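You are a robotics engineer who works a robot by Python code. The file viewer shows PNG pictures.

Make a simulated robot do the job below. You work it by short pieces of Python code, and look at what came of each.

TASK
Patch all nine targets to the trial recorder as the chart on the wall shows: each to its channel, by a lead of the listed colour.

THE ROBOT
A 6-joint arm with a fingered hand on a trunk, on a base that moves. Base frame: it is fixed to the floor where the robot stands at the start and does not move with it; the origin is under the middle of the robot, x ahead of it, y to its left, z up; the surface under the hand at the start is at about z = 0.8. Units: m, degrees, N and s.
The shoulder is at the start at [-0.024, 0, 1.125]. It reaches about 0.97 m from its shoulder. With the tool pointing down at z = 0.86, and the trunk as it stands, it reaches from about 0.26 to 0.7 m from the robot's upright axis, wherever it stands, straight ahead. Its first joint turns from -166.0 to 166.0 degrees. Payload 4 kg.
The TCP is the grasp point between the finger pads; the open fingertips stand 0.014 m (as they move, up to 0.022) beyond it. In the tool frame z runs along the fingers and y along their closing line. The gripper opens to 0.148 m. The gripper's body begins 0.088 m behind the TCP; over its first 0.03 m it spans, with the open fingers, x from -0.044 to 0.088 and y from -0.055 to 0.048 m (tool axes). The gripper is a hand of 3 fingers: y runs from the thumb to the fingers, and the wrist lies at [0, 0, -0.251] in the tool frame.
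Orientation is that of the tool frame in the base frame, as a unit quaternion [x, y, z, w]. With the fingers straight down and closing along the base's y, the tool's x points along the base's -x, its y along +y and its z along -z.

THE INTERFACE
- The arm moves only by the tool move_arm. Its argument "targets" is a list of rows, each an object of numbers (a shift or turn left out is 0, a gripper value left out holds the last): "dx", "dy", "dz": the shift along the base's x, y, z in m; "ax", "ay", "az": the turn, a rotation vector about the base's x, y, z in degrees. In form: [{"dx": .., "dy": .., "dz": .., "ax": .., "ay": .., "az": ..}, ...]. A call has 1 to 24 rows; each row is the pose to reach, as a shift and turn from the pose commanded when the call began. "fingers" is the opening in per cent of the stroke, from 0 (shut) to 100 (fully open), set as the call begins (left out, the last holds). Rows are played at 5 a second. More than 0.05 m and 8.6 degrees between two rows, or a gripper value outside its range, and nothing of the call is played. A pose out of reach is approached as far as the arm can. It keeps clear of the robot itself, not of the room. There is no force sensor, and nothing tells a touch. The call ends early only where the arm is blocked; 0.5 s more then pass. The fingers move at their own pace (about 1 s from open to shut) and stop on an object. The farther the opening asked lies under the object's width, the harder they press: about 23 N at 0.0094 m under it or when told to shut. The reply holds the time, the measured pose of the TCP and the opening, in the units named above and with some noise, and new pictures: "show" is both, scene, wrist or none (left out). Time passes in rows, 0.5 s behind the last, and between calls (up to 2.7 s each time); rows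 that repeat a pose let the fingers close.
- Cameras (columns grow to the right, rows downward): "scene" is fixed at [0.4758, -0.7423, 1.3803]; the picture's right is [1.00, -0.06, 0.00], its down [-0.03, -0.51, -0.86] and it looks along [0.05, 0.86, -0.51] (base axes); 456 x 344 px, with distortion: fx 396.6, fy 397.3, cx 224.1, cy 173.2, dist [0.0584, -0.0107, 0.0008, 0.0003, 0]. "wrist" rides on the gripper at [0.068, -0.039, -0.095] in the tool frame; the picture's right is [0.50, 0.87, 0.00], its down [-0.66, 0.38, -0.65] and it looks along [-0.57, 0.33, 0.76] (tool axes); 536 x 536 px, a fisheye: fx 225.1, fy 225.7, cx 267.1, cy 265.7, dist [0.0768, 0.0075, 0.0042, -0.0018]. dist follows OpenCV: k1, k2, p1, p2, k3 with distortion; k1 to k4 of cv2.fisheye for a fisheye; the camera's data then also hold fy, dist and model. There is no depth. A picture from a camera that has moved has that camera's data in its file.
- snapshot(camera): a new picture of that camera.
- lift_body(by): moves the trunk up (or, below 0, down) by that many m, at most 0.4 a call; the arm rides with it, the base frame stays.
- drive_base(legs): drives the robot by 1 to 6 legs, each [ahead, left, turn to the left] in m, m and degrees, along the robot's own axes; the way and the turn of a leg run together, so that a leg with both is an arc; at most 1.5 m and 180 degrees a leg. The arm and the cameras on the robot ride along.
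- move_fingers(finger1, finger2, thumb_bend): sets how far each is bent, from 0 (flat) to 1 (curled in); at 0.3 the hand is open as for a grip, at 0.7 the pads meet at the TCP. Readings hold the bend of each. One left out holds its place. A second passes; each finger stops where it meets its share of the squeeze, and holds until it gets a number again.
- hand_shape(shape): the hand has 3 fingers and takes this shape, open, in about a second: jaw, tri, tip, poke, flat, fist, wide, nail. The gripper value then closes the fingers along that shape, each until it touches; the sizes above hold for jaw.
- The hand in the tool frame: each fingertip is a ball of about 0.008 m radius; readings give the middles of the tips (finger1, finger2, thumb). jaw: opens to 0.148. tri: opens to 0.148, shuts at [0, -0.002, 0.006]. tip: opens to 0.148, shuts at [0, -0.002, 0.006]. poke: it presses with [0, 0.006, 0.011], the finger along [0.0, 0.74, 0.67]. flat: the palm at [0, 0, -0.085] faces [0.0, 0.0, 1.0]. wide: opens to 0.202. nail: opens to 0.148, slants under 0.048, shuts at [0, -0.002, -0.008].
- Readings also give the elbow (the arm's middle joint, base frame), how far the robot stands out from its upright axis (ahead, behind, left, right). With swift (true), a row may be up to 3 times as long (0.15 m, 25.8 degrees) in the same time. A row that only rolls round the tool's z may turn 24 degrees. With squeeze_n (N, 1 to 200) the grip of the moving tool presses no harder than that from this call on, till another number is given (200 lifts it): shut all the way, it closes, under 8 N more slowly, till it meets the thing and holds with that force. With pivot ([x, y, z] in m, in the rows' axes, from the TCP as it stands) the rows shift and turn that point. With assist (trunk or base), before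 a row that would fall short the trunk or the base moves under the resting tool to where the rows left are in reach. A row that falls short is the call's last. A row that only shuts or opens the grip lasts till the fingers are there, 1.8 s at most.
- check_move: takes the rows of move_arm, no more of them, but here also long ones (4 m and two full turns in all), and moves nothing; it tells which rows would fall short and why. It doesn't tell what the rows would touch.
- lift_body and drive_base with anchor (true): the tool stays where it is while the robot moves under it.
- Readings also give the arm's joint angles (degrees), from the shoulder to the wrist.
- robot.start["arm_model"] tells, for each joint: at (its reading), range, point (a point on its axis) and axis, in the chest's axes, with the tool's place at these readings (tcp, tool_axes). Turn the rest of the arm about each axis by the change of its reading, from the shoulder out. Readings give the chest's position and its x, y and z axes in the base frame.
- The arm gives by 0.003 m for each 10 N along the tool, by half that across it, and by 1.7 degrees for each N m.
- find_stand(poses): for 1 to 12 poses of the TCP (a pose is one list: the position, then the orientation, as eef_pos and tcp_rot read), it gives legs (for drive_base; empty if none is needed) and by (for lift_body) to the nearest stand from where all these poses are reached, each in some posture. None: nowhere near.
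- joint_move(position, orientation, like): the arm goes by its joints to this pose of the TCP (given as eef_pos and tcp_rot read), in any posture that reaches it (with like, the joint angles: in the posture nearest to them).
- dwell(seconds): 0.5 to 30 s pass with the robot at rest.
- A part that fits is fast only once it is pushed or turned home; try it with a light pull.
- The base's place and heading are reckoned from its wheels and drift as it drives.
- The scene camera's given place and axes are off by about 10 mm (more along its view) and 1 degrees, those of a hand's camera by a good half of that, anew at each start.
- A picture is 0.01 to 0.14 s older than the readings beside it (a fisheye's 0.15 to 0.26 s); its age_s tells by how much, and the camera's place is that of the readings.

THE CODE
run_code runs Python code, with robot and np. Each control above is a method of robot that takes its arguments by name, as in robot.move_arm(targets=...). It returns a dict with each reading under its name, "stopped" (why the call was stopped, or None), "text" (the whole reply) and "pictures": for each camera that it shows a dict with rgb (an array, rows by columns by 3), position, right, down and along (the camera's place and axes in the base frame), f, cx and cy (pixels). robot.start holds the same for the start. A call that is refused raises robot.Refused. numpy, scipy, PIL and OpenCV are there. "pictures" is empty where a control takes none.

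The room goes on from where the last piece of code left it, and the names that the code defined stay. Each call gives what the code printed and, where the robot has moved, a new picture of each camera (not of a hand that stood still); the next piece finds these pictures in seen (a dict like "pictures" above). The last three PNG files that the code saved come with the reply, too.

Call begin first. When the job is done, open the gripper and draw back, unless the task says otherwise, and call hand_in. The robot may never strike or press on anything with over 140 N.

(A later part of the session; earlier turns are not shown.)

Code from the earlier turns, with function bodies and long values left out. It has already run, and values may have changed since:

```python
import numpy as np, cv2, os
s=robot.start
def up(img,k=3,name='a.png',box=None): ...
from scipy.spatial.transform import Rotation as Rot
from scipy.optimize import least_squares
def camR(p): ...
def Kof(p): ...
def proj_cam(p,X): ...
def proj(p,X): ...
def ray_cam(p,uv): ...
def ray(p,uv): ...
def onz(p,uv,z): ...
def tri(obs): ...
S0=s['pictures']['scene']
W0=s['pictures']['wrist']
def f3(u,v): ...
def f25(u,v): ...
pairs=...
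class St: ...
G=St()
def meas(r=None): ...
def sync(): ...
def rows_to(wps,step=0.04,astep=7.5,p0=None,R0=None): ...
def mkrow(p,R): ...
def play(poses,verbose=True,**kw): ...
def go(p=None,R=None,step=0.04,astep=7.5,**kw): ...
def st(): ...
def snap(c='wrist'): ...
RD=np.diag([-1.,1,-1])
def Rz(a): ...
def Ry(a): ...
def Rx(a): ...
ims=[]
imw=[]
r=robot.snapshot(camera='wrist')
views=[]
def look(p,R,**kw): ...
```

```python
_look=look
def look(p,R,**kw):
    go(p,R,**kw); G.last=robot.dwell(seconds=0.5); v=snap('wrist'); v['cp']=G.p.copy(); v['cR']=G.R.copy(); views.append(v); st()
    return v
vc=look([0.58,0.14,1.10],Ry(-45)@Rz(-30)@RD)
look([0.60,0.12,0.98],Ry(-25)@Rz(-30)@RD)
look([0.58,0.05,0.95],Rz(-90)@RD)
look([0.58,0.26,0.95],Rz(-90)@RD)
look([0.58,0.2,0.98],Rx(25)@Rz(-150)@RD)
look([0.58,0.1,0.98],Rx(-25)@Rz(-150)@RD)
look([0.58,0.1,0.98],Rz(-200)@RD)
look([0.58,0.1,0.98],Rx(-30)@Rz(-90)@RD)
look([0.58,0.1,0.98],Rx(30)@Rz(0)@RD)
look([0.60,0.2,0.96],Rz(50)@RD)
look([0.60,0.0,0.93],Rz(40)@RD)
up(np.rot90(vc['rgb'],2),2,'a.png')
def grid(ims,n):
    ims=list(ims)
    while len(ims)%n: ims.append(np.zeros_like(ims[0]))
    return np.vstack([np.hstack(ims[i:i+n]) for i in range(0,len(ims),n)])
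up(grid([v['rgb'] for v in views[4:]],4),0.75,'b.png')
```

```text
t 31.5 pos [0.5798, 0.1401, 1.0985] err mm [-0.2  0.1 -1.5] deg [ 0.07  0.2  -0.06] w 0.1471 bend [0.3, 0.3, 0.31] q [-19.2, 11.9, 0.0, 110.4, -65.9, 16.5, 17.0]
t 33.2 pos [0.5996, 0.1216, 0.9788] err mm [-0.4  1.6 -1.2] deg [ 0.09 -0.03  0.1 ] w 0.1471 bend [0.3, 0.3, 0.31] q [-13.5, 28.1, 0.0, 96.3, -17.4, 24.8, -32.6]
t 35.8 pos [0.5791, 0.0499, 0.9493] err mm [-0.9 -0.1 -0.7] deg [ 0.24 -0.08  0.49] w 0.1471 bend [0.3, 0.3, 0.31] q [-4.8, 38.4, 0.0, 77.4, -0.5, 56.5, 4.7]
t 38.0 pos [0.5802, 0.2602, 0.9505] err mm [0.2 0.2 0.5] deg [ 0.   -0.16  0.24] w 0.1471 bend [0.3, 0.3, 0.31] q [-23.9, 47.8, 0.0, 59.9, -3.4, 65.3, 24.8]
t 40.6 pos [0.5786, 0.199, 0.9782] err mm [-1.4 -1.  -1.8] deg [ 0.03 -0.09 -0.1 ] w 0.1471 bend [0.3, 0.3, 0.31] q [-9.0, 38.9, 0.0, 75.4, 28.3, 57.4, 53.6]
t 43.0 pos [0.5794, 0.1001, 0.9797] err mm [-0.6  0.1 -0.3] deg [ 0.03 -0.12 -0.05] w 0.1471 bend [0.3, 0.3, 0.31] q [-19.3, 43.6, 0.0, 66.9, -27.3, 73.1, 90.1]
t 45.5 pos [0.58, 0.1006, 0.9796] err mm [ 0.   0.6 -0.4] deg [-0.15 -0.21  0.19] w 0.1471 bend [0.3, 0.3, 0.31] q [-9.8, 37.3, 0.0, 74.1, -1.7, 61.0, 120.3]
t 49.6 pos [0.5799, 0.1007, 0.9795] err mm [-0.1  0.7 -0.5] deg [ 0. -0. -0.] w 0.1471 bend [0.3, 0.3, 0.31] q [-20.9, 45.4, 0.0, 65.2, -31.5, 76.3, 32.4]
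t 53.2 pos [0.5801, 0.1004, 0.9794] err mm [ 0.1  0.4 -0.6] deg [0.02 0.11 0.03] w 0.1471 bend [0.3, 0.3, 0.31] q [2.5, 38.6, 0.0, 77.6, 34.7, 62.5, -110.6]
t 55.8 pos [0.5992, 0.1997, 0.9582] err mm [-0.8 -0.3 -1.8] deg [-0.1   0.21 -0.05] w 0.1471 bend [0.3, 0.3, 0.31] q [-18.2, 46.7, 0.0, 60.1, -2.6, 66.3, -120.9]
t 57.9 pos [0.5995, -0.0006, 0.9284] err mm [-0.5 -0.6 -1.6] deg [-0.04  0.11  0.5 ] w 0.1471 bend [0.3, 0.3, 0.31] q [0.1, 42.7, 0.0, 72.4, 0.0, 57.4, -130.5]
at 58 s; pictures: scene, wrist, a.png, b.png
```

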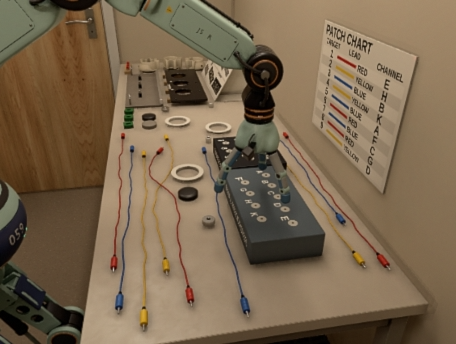

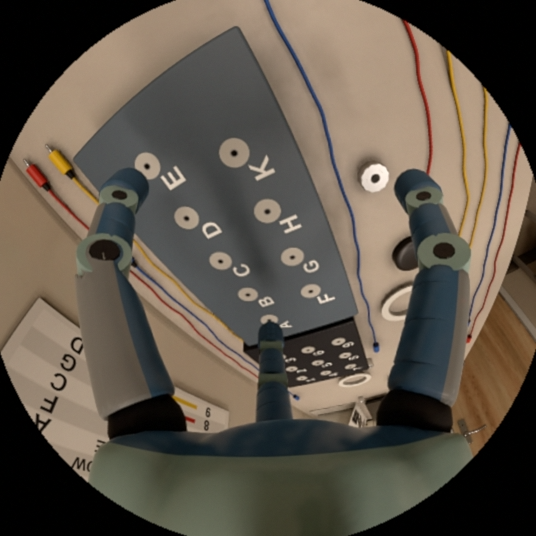

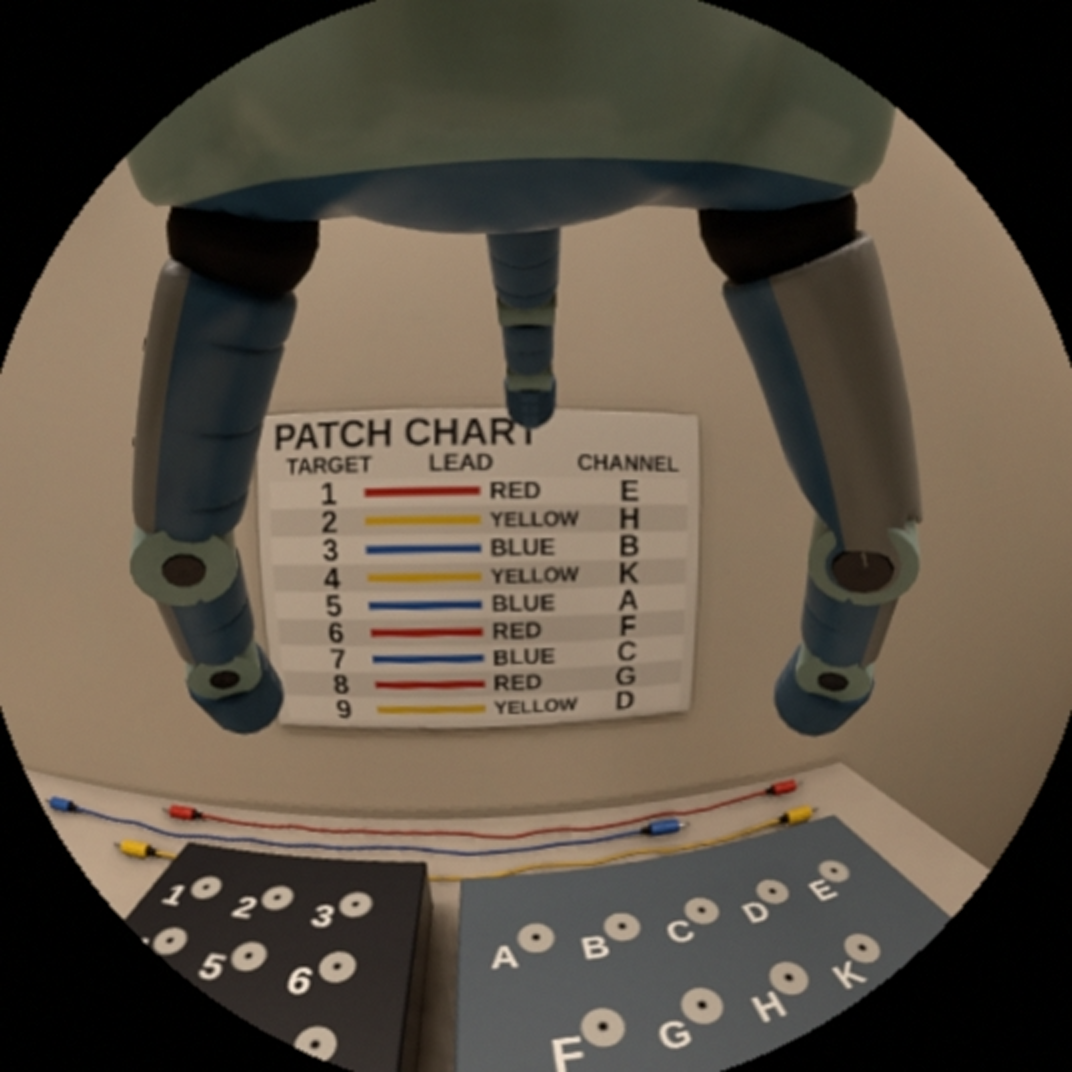

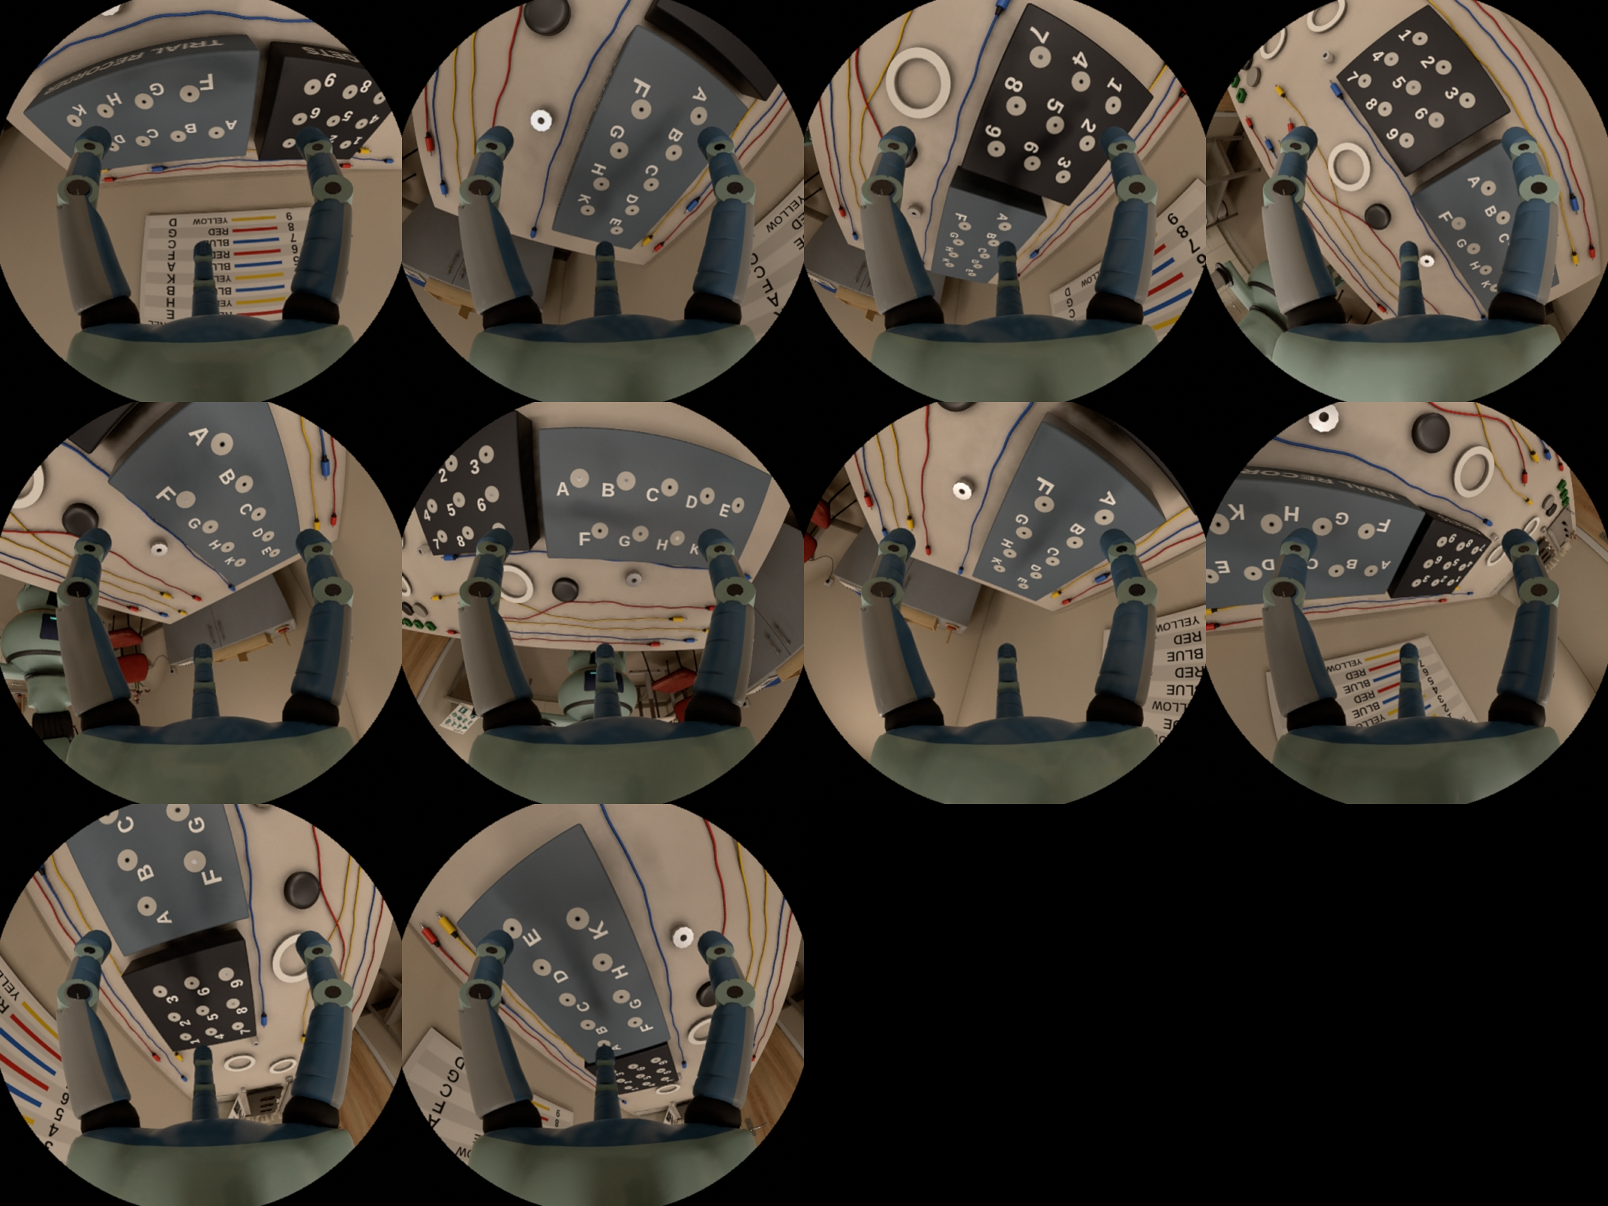

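```python
def f2(u,v): return ((u+.5)/2-.5,(v+.5)/2-.5)
init={'K':(0,374,371),'H':(0,482,408),'G':(0,583,446),'F':(0,670,481),'E':(0,306,463),'D':(0,398,492),'C':(0,489,521),'B':(0,574,548),'A':(0,648,571),
'9':(1,482,329),'8':(1,595,375),'7':(1,692,420),'6':(1,447,421),'5':(1,550,459),'4':(1,641,493),'3':(1,421,497),'2':(1,514,526),'1':(1,599,554)}
SK={k:onz(views[i],f2(u,v),0.858 if k.isalpha() else 0.85)[0] for k,(i,u,v) in init.items()}
def ortho(p,c,half,res,ex=np.array([1.,0,0]),ey=np.array([0,1.,0]),halfy=None):
    halfy=halfy or half
    a=np.arange(-half,half+res/2,res); b=np.arange(-halfy,halfy+res/2,res)
    A,B=np.meshgrid(a,b); X=c+A[...,None]*ex+B[...,None]*ey
    uv=proj(p,X.reshape(-1,3)).astype(np.float32).reshape(len(b),len(a),2)
    return cv2.remap(p['rgb'],uv[...,0],uv[...,1],cv2.INTER_CUBIC),a,b
from scipy import ndimage as ndi
def det_sock(p,c,search=0.012,rad=None):
    res=0.00025; half=search+0.014
    uv0=proj(p,c)[0]
    if p['model']=='fisheye' and np.hypot(*(uv0-[267,267]))>265: return None
    if not(3<uv0[0]<p['rgb'].shape[1]-3 and 3<uv0[1]<p['rgb'].shape[0]-3): return None
    im,a,b=ortho(p,c,half,res); g=im[...,0].astype(float)
    lo=np.percentile(g,35); hi=np.percentile(g,92)
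    if hi-lo<35: return None
    m=ndi.binary_fill_holes(g>(lo+hi)/2)
    m=ndi.binary_opening(m,structure=cv2.getStructuringElement(cv2.MORPH_ELLIPSE,(25,25)))
    lab,n=ndi.label(m); best=None
    for i in range(1,n+1):
        ys,xs=np.nonzero(lab==i); ar=len(xs)*res*res; r=np.sqrt(ar/np.pi)
        if not 0.0085<r<0.0125: continue
        cx,cy=a[xs].mean(),b[ys].mean()
        ev=np.sqrt(np.linalg.eigvalsh(np.cov(a[xs],b[ys])))
        rmax=np.hypot(a[xs]-cx,b[ys]-cy).max()
        if ev[1]/ev[0]>1.12 or rmax>r*1.12 or np.hypot(cx,cy)>search: continue
        best=(c+np.array([cx,cy,0]),r)
    if best is None: return None
    return proj(p,best[0])[0],best[1]
obs=[]
for i,v in enumerate(views):
    n=0
    for k,c in SK.items():
        d=c-v['position']
        if np.linalg.norm(d)>0.42 or -d[2]/np.linalg.norm(d)<0.5: continue
        o=det_sock(v,c,0.016)
        if o is not None: obs.append((i,k,o[0],o[1])); n+=1
    print(i,n,end='; ')
print(np.median([o[3] for o in obs]))
keys=list(SK)
Rc0=np.mean([v['Rt'].T@camR(v) for v in views],axis=0); Rc0=Rot.from_matrix(Rc0).as_matrix()
tc0=np.mean([(v['position']-v['tcp'])@v['Rt'] for v in views],axis=0); print(tc0,np.std([(v['position']-v['tcp'])@v['Rt'] for v in views],axis=0))
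def BA(obs,sp=0.0006,sr=0.1):
    nv=len(views)
    def unpack(x): return x[:3],x[3:6],x[6:6+54].reshape(18,3),x[60:].reshape(nv,6)
    def res(x):
        dt,dr,P,dv=unpack(x); out=[]
        Rd=Rot.from_rotvec(dr).as_matrix()
        for i,v in enumerate(views):
            oo=[o for o in obs if o[0]==i]
            if not oo: continue
            Rt=camR(v)@Rc0.T
            R=Rot.from_rotvec(dv[i,3:]).as_matrix()@Rt@Rd@Rc0; t=v['position']+Rt@dt+dv[i,:3]
            X=(P[[keys.index(o[1]) for o in oo]]-t)@R
            out.append((proj_cam(v,X)-np.array([o[2] for o in oo])).ravel()/0.25)
        out.append(dv[:,:3].ravel()/sp); out.append(dv[:,3:].ravel()/np.radians(sr))
        return np.concatenate(out)
    x0=np.r_[np.zeros(6),np.array([SK[k] for k in keys]).ravel(),np.zeros(nv*6)]
    sol=least_squares(res,x0,loss='soft_l1',x_scale=0.001)
    r=res(sol.x)[:2*len(obs)]*0.25
    return unpack(sol.x),r
(dt,dr,P,dv),r=BA(obs); print(dt,np.degrees(dr),'rms px',r.std(),np.abs(r).max())
print(np.c_[dv[:,:3]*1e3,np.degrees(dv[:,3:])])
for k,p in zip(keys,P): print(k,p)
```

```text
0 11; 1 12; 2 14; 3 14; 4 14; 5 9; 6 14; 7 14; 8 9; 9 14; 10 8; 11 11; 12 12; 13 7; 0.0108597335524908
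[ 0.0684 -0.0392 -0.0933] [0.0009 0.0009 0.0008]
[-0.0032 -0.0028 -0.0024] [-0.4579  0.3157 -0.1131] rms px 0.051264006003453905 0.17849254748469434
[[-0.2822  0.1464  0.098   0.      0.0254 -0.0036]
 [ 0.1958  0.2779  0.1558 -0.0259 -0.0132 -0.026 ]
 [-0.2103 -0.2535 -0.1374  0.0024  0.013  -0.0511]
 [ 0.4753 -0.5261  0.0034 -0.0148 -0.0605 -0.0176]
 [-0.1975 -0.0006 -1.2166  0.0124  0.0193 -0.0412]
 [-0.274  -0.0599 -0.5248 -0.0114  0.0374  0.0309]
 [ 0.0804 -0.1611 -0.6151 -0.0144  0.0114  0.0471]
 [-0.4268 -0.07    0.7252  0.0548  0.0337 -0.0573]
 [ 0.0935  0.573   0.2115 -0.0124 -0.0067 -0.0083]
 [ 0.2776 -0.1381  0.4658  0.0223 -0.0226 -0.0295]
 [ 0.4421  0.0097 -0.2203 -0.0025 -0.0232  0.0911]
 [ 0.7175  0.065   0.0716  0.0156 -0.0236  0.0302]
 [-0.3525  0.3157 -0.1883 -0.0044  0.0615  0.0888]
 [-0.2836 -0.1155  1.1428  0.0408  0.0164 -0.009 ]]
K [ 0.6083 -0.0472  0.8644]
H [0.6021 0.0041 0.8643]
G [0.5958 0.0555 0.8643]
F [0.5896 0.1071 0.8643]
E [ 0.6728 -0.0657  0.8642]
D [ 0.6665 -0.0142  0.8643]
C [0.6604 0.0372 0.8642]
B [0.6541 0.0887 0.8642]
A [0.6479 0.1402 0.8642]
9 [0.5722 0.2481 0.8543]
8 [0.5656 0.3035 0.8543]
7 [0.559  0.3591 0.8542]
6 [0.6217 0.254  0.8543]
5 [0.6151 0.3095 0.8542]
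4 [0.6085 0.365  0.8541]
3 [0.6713 0.2598 0.8541]
2 [0.6648 0.3154 0.8541]
1 [0.6582 0.371  0.854 ]
at 58 s; pictures: none, as the robot has not moved
```

```python
SK={k:p.copy() for k,p in zip(keys,P)}
RC=Rot.from_rotvec(dr).as_matrix()@Rc0; TC=tc0+dt
DT=dt.copy()
def fix(v):
    if v.get('fixed'): return v
    Rt=camR(v)@Rc0.T; R=Rt@RC
    v['position']=v['position']+Rt@DT; v['right'],v['down'],v['along']=R.T; v['fixed']=True
    v['Rt']=Rt; v['tcp']=v['position']-Rt@TC
    return v
for i,v in enumerate(views):
    fix(v); v['position']=v['position']+dv[i,:3]; R=Rot.from_rotvec(dv[i,3:]).as_matrix()@camR(v); v['right'],v['down'],v['along']=R.T
def wsnap():
    v=robot.snapshot(camera='wrist')['pictures']['wrist']; fix(v); v['cp']=G.p.copy(); v['cR']=G.R.copy(); v['tips']=np.array(G.last['fingertips']); return v
def look(p,R,**kw):
    go(p,R,**kw); G.last=robot.dwell(seconds=0.5); v=wsnap(); views.append(v); st()
    return v
go([0.58,-0.03,0.97])
va=look([0.45,-0.17,0.88],Rz(-30)@RD)
vb=look([0.40,-0.17,0.88],Rz(60)@RD)
vd=look([0.36,-0.17,0.92],Rz(-90)@RD)
up(va['rgb'],2,'a.png');up(vb['rgb'],2,'b.png');up(vd['rgb'],2,'c.png')
```

```text
t 61.6 pos [0.4495, -0.17, 0.8798] err mm [-0.5  0.  -0.2] deg [-0.08  0.14  0.09] w 0.1471 bend [0.3, 0.3, 0.31] q [19.8, 32.9, 0.0, 104.1, 4.1, 36.0, -83.1]
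t 65.0 pos [0.4013, -0.1677, 0.8784] err mm [ 1.3  2.3 -1.6] deg [-1.37  0.53 -0.67] w 0.1471 bend [0.3, 0.3, 0.31] q [21.0, 28.5, 0.0, 113.9, 2.6, 30.7, -172.4]
t 70.0 pos [0.3602, -0.1703, 0.9201] err mm [ 0.2 -0.3  0.1] deg [ 0.08 -0.08 -0.  ] w 0.1471 bend [0.3, 0.3, 0.31] q [24.4, 20.0, 0.0, 120.9, 6.1, 32.3, -29.4]
at 70 s; pictures: scene, wrist, a.png, b.png, c.png
```

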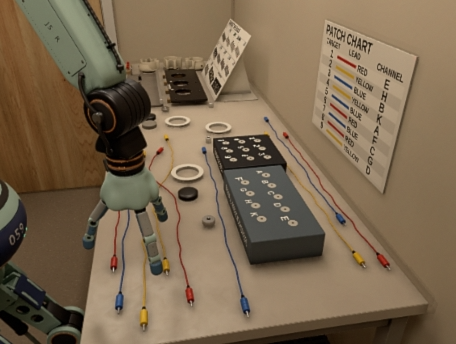

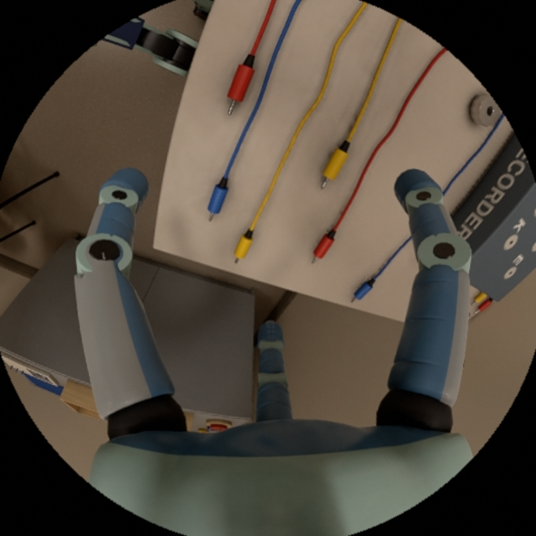

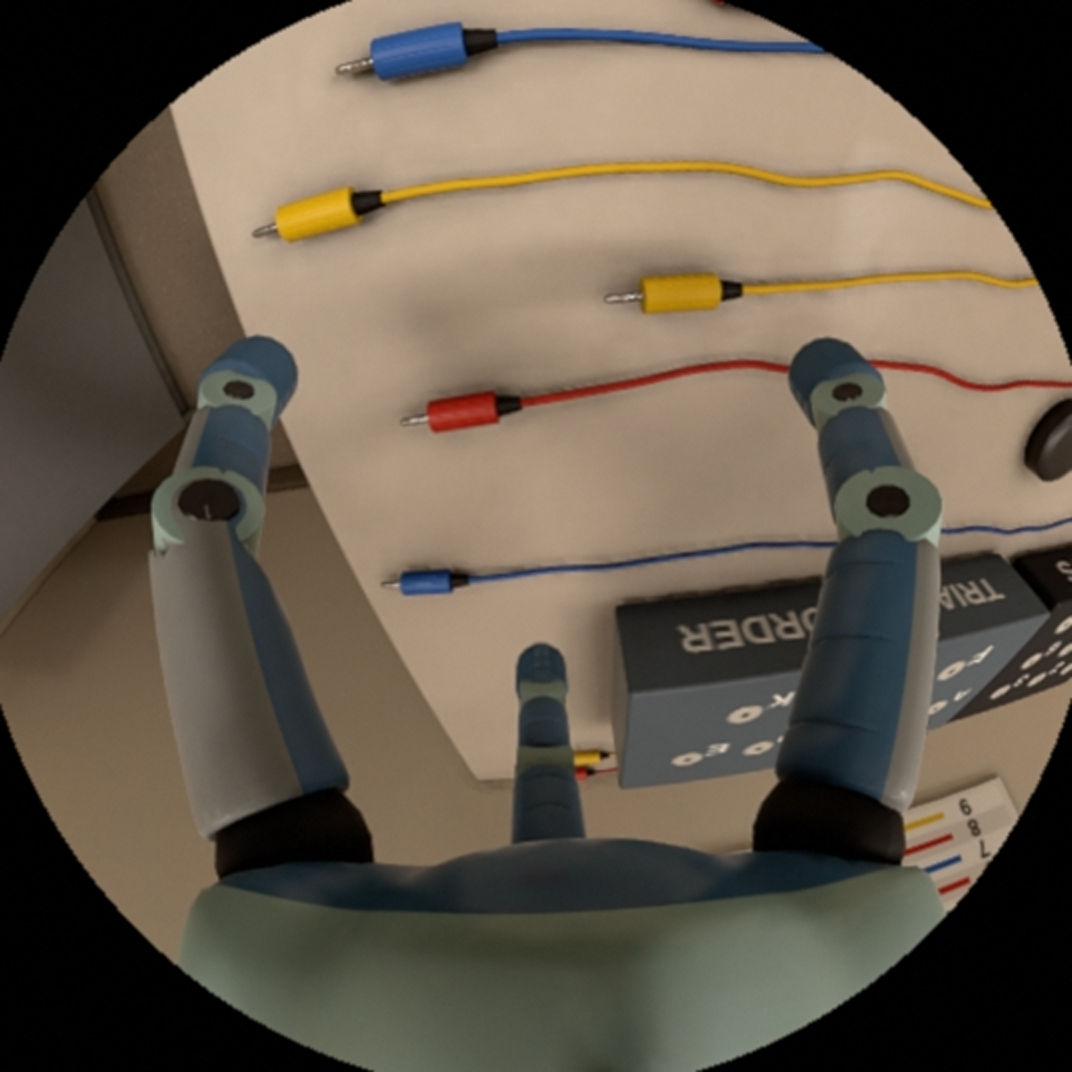

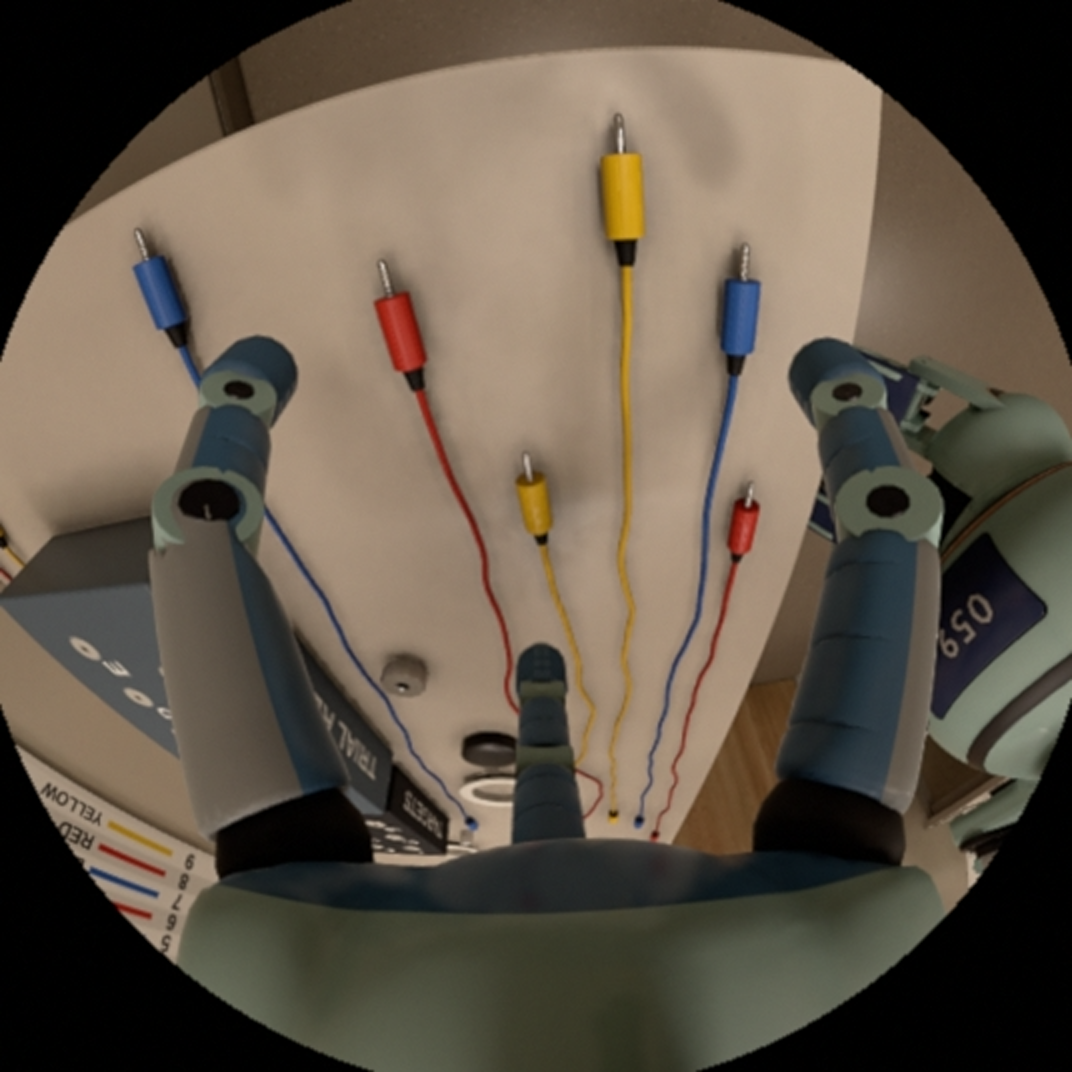

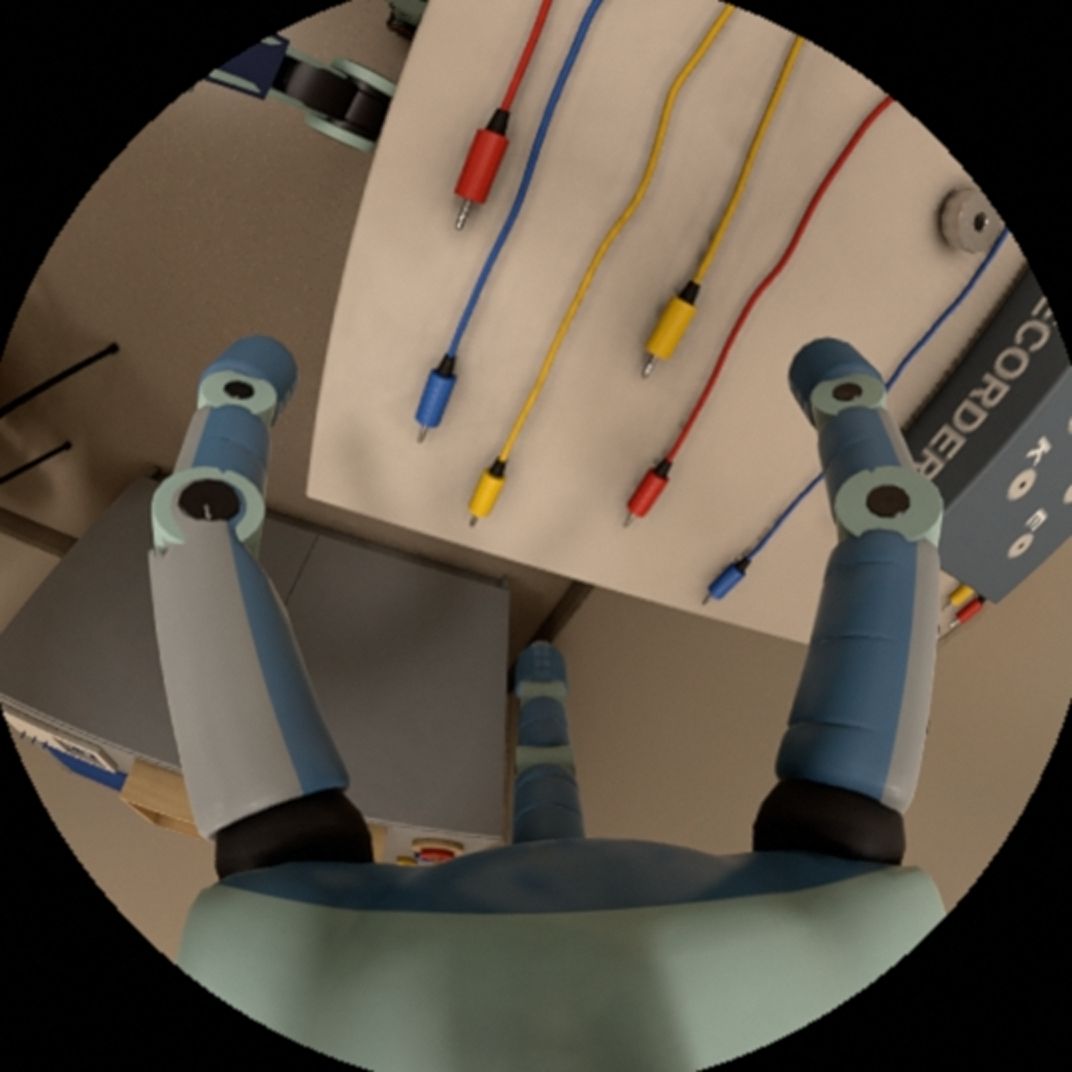

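```python
for nm,pts in {'y1 tip':[(253,234),(618,114),(472,526)],'y1 boot':[(382,198),(627,265),(501,461)],'r2 tip':[(401,422),(382,260),(626,526)],'r2 boot':[(521,403),(419,391),(668,461)],'y2 tip':[(605,299),(526,452),(646,376)],'y2 boot':[(742,290),(543,545),(696,283)],'b1 tip':[(335,70),(746,243),(421,442)],'b1 boot':[(497,38),(735,375),(451,357)]}.items():
    print(nm,*tri([(v,f2(*q)) for v,q in zip([va,vb,vd],pts)]))
ims=[]
for v,c in [(vb,[0.368,-0.25,0.807]),(va,[0.40,-0.12,0.807]),(va,[0.368,-0.25,0.807]),(vb,[0.45,-0.2,0.807])]:
    im,a,b=ortho(v,np.array(c),0.02,0.0001,halfy=0.04); im=im.copy()
    for j in range(0,800,50): im[j,:15 if j%100 else 40]=0
    for j in range(0,400,50): im[:15 if j%100 else 40,j]=0
    ims.append(im)
up(np.hstack(ims),1,'a.png')
# scene camera calibration
so=[]
S1=seen['scene']
for k,c in SK.items():
    o=det_sock(S0,c+np.array([-0.008,-0.002,0]),0.02)
    if o is not None: so.append((k,o[0]))
print(len(so),[(k,np.round(u-proj(S0,SK[k])[0],1)) for k,u in so])
```

```text
y1 tip [ 0.3743 -0.2733  0.8089] [array([-0.2, -0.2]), array([-0.7,  0.5]), array([-0.3,  0.1])]
y1 boot [ 0.3688 -0.2235  0.8092] [array([-0.7, -0.6]), array([-0.4,  0.3]), array([ 0.2, -0.1])]
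r2 tip [ 0.4548 -0.2276  0.8086] [array([0.2, 0.2]), array([-1.2,  0.9]), array([-1. , -0.1])]
r2 boot [ 0.4467 -0.1776  0.8101] [array([0.3, 0.1]), array([-0.4,  0.2]), array([-0.5, -0. ])]
y2 tip [ 0.4061 -0.1466  0.8071] [array([1. , 0.2]), array([-1.3,  0.5]), array([-1.7,  0.1])]
y2 boot [ 0.3981 -0.0966  0.8098] [array([0.7, 0.2]), array([-0.3, -0. ]), array([-0.7,  0.1])]
b1 tip [ 0.3256 -0.2349  0.8085] [array([ 0.3, -0.2]), array([-0.8,  0.3]), array([-0.5,  0.3])]
b1 boot [ 0.3209 -0.1841  0.8094] [array([ 0.1, -0.8]), array([-0.6,  0.1]), array([-0.1,  0.2])]
8 [('K', array([-5.1,  4.4])), ('H', array([-5.1,  4.2])), ('G', array([-5. ,  4.2])), ('E', array([-5. ,  4.2])), ('D', array([-5. ,  4.2])), ('C', array([-5.1,  4. ])), ('B', array([-5. ,  4.1])), ('A', array([-5.1,  4. ]))]
at 70 s; pictures: a.png
```

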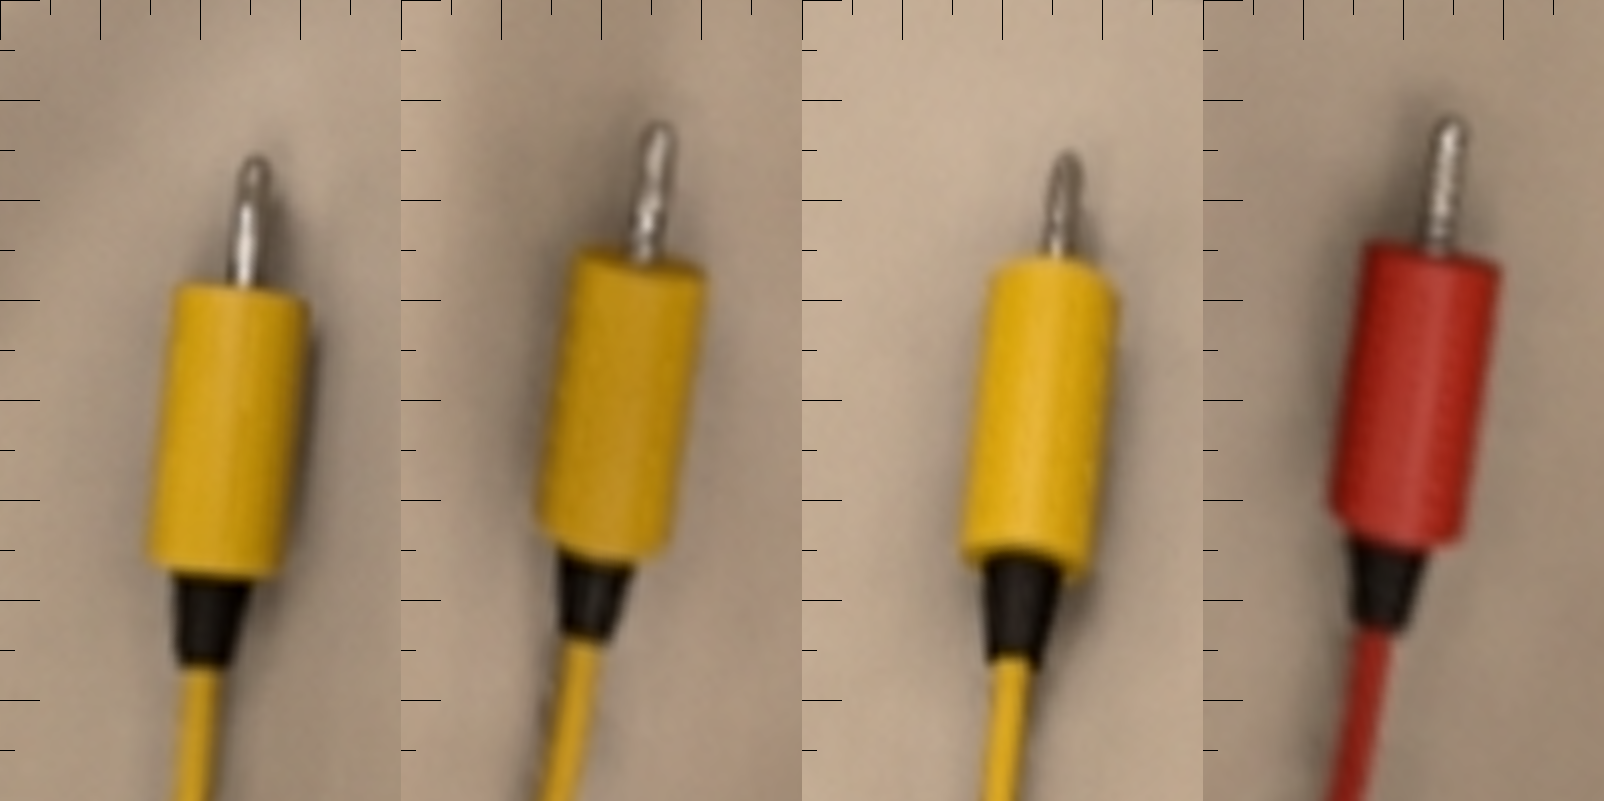

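```python
go([0.45,-0.2,1.0],Rz(-90)@RD); st()
ims=[];imw=[]
for b in [0.4,0.5,0.55,0.6,0.65,0.7,0.75,0.8,0.9,1.0]:
    G.last=r=robot.move_fingers(finger1=0.55,finger2=0.55,thumb_bend=b); print(b,r['bend'],r['fingertips'])
    if b in (0.6,0.7,0.8,0.9,1.0):
        ims.append(robot.snapshot(camera='scene')['pictures']['scene']['rgb']); imw.append(wsnap()['rgb'])
up(np.hstack([i[80:240,140:230] for i in ims]),3.5,'a.png')
up(grid(imw,3),1,'b.png')
```

```text
t 71.1 pos [0.4489, -0.2006, 0.9994] err mm [-1.1 -0.6 -0.6] deg [ 0.16  0.   -0.  ] w 0.1471 bend [0.3, 0.3, 0.31] q [23.9, 22.7, 0.0, 98.2, 4.0, 52.3, -26.2]
0.4 [0.49, 0.48, 0.4] [[0.0391, 0.0234, 0.0098], [-0.04, 0.0236, 0.0098], [-0.0002, -0.0662, 0.006]]
0.5 [0.55, 0.55, 0.5] [[0.0308, 0.0186, 0.0059], [-0.031, 0.018, 0.0054], [0.0001, -0.0451, 0.0056]]
0.55 [0.55, 0.55, 0.55] [[0.0308, 0.0186, 0.0059], [-0.031, 0.018, 0.0054], [0.0004, -0.0372, 0.0067]]
0.6 [0.55, 0.55, 0.6] [[0.0308, 0.0186, 0.0059], [-0.031, 0.018, 0.0054], [0.0008, -0.0264, 0.0059]]
0.65 [0.55, 0.55, 0.65] [[0.0308, 0.0186, 0.0059], [-0.031, 0.018, 0.0054], [0.0001, -0.018, 0.0066]]
0.7 [0.55, 0.55, 0.7] [[0.0308, 0.0186, 0.0059], [-0.031, 0.018, 0.0054], [-0.0001, -0.0087, 0.0058]]
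0.75 [0.55, 0.55, 0.8] [[0.0308, 0.0186, 0.0059], [-0.031, 0.018, 0.0054], [-0.0004, 0.0018, -0.001]]
0.8 [0.55, 0.55, 0.82] [[0.0308, 0.0186, 0.0059], [-0.031, 0.018, 0.0054], [-0.0004, 0.0115, -0.0105]]
0.9 [0.55, 0.55, 0.92] [[0.0308, 0.0186, 0.0059], [-0.031, 0.018, 0.0054], [0.0, 0.022, -0.0261]]
1.0 [0.55, 0.55, 1.0] [[0.0308, 0.0186, 0.0059], [-0.031, 0.018, 0.0054], [0.0, 0.0293, -0.0382]]
at 81 s; pictures: scene, wrist, a.png, b.png
```

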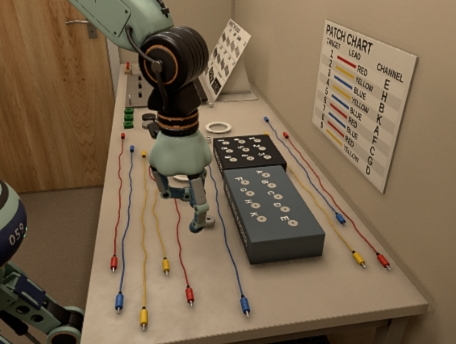

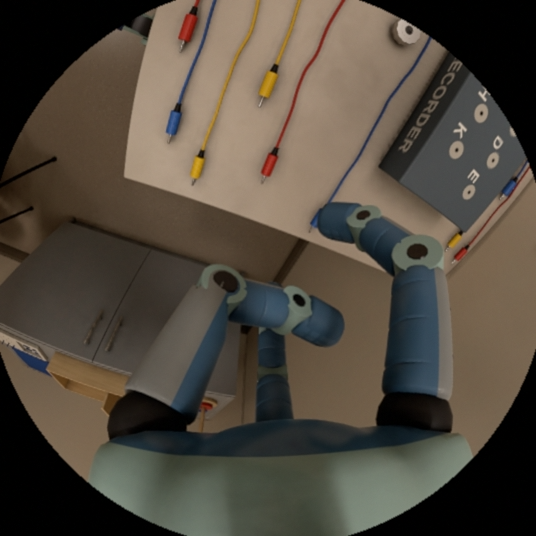

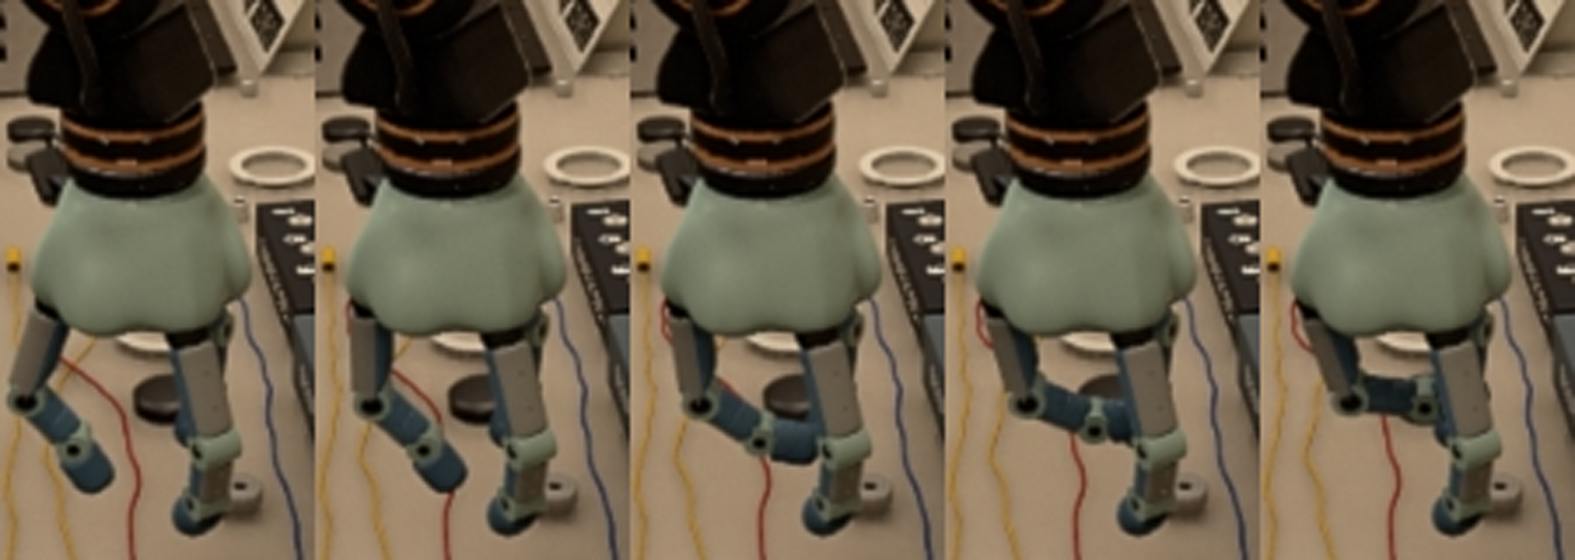

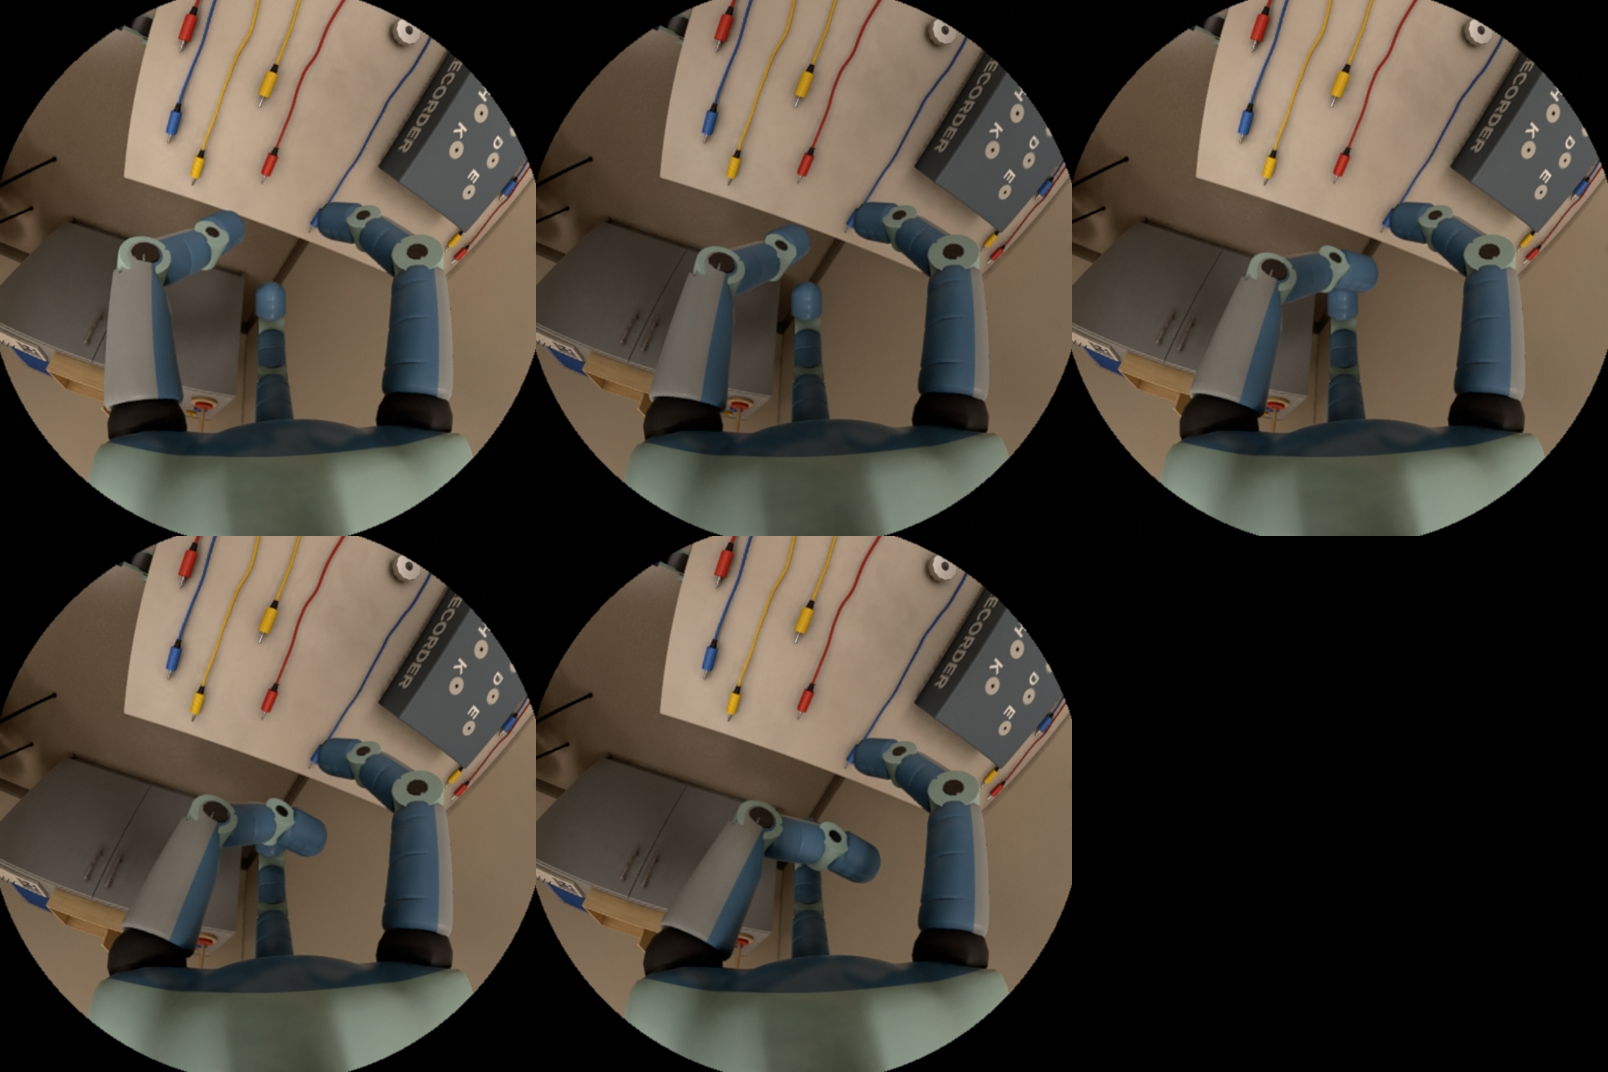

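```python
G.last=robot.hand_shape(shape='jaw'); go(fingers=100)
sv=[]
sv.append(look([0.42,0.05,1.0],Rz(-30)@RD))
sv.append(look([0.42,0.28,1.0],Rz(-30)@RD))
sv.append(look([0.36,0.48,0.95],Rz(-30)@RD))
sv.append(look([0.36,0.46,0.95],Rz(-120)@RD))
sv.append(look([0.50,0.42,1.0],Rz(-200)@RD))
print(robot.check_move(targets=[mkrow(np.array([0.66,0.48,1.0]),Rx(15)@Ry(-25)@Rz(-200)@RD)])['text'])
up(grid([v['rgb'] for v in sv],3),1,'b.png')
```

```text
t 85.3 pos [0.4181, 0.05, 1.0004] err mm [-1.9  0.   0.4] deg [-0.2  -0.3  -0.02] w 0.1475 bend [0.3, 0.3, 0.3] q [-6.8, 13.4, 0.0, 112.8, -1.5, 46.0, -52.3]
t 87.4 pos [0.4201, 0.2798, 1.0012] err mm [ 0.1 -0.2  1.2] deg [-0.17 -0.19  0.09] w 0.1475 bend [0.3, 0.3, 0.3] q [-33.5, 24.5, 0.0, 95.9, -5.6, 53.3, -23.4]
t 89.5 pos [0.3595, 0.4795, 0.9471] err mm [-0.5 -0.5 -2.9] deg [-0.06 -0.22 -0.02] w 0.1475 bend [0.3, 0.3, 0.3] q [-52.4, 42.8, 0.0, 74.7, -7.4, 58.0, -3.9]
t 92.7 pos [0.3601, 0.4605, 0.9491] err mm [ 0.1  0.5 -0.9] deg [ 0.07 -0.35  0.26] w 0.1475 bend [0.3, 0.3, 0.3] q [-51.2, 40.2, 0.0, 79.2, -7.3, 55.8, 84.9]
t 95.8 pos [0.4995, 0.42, 0.9982] err mm [-0.5  0.  -1.8] deg [ 0.23 -0.04  0.08] w 0.1475 bend [0.3, 0.3, 0.3] q [-39.8, 49.1, 0.0, 51.3, -4.8, 73.7, 150.8]
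every row is in reach
fingertips at the last pose, as now bent (base frame): [[0.71, 0.415, 0.999], [0.589, 0.476, 0.957], [0.687, 0.553, 1.025]]
at 96 s; pictures: scene, wrist, b.png
```

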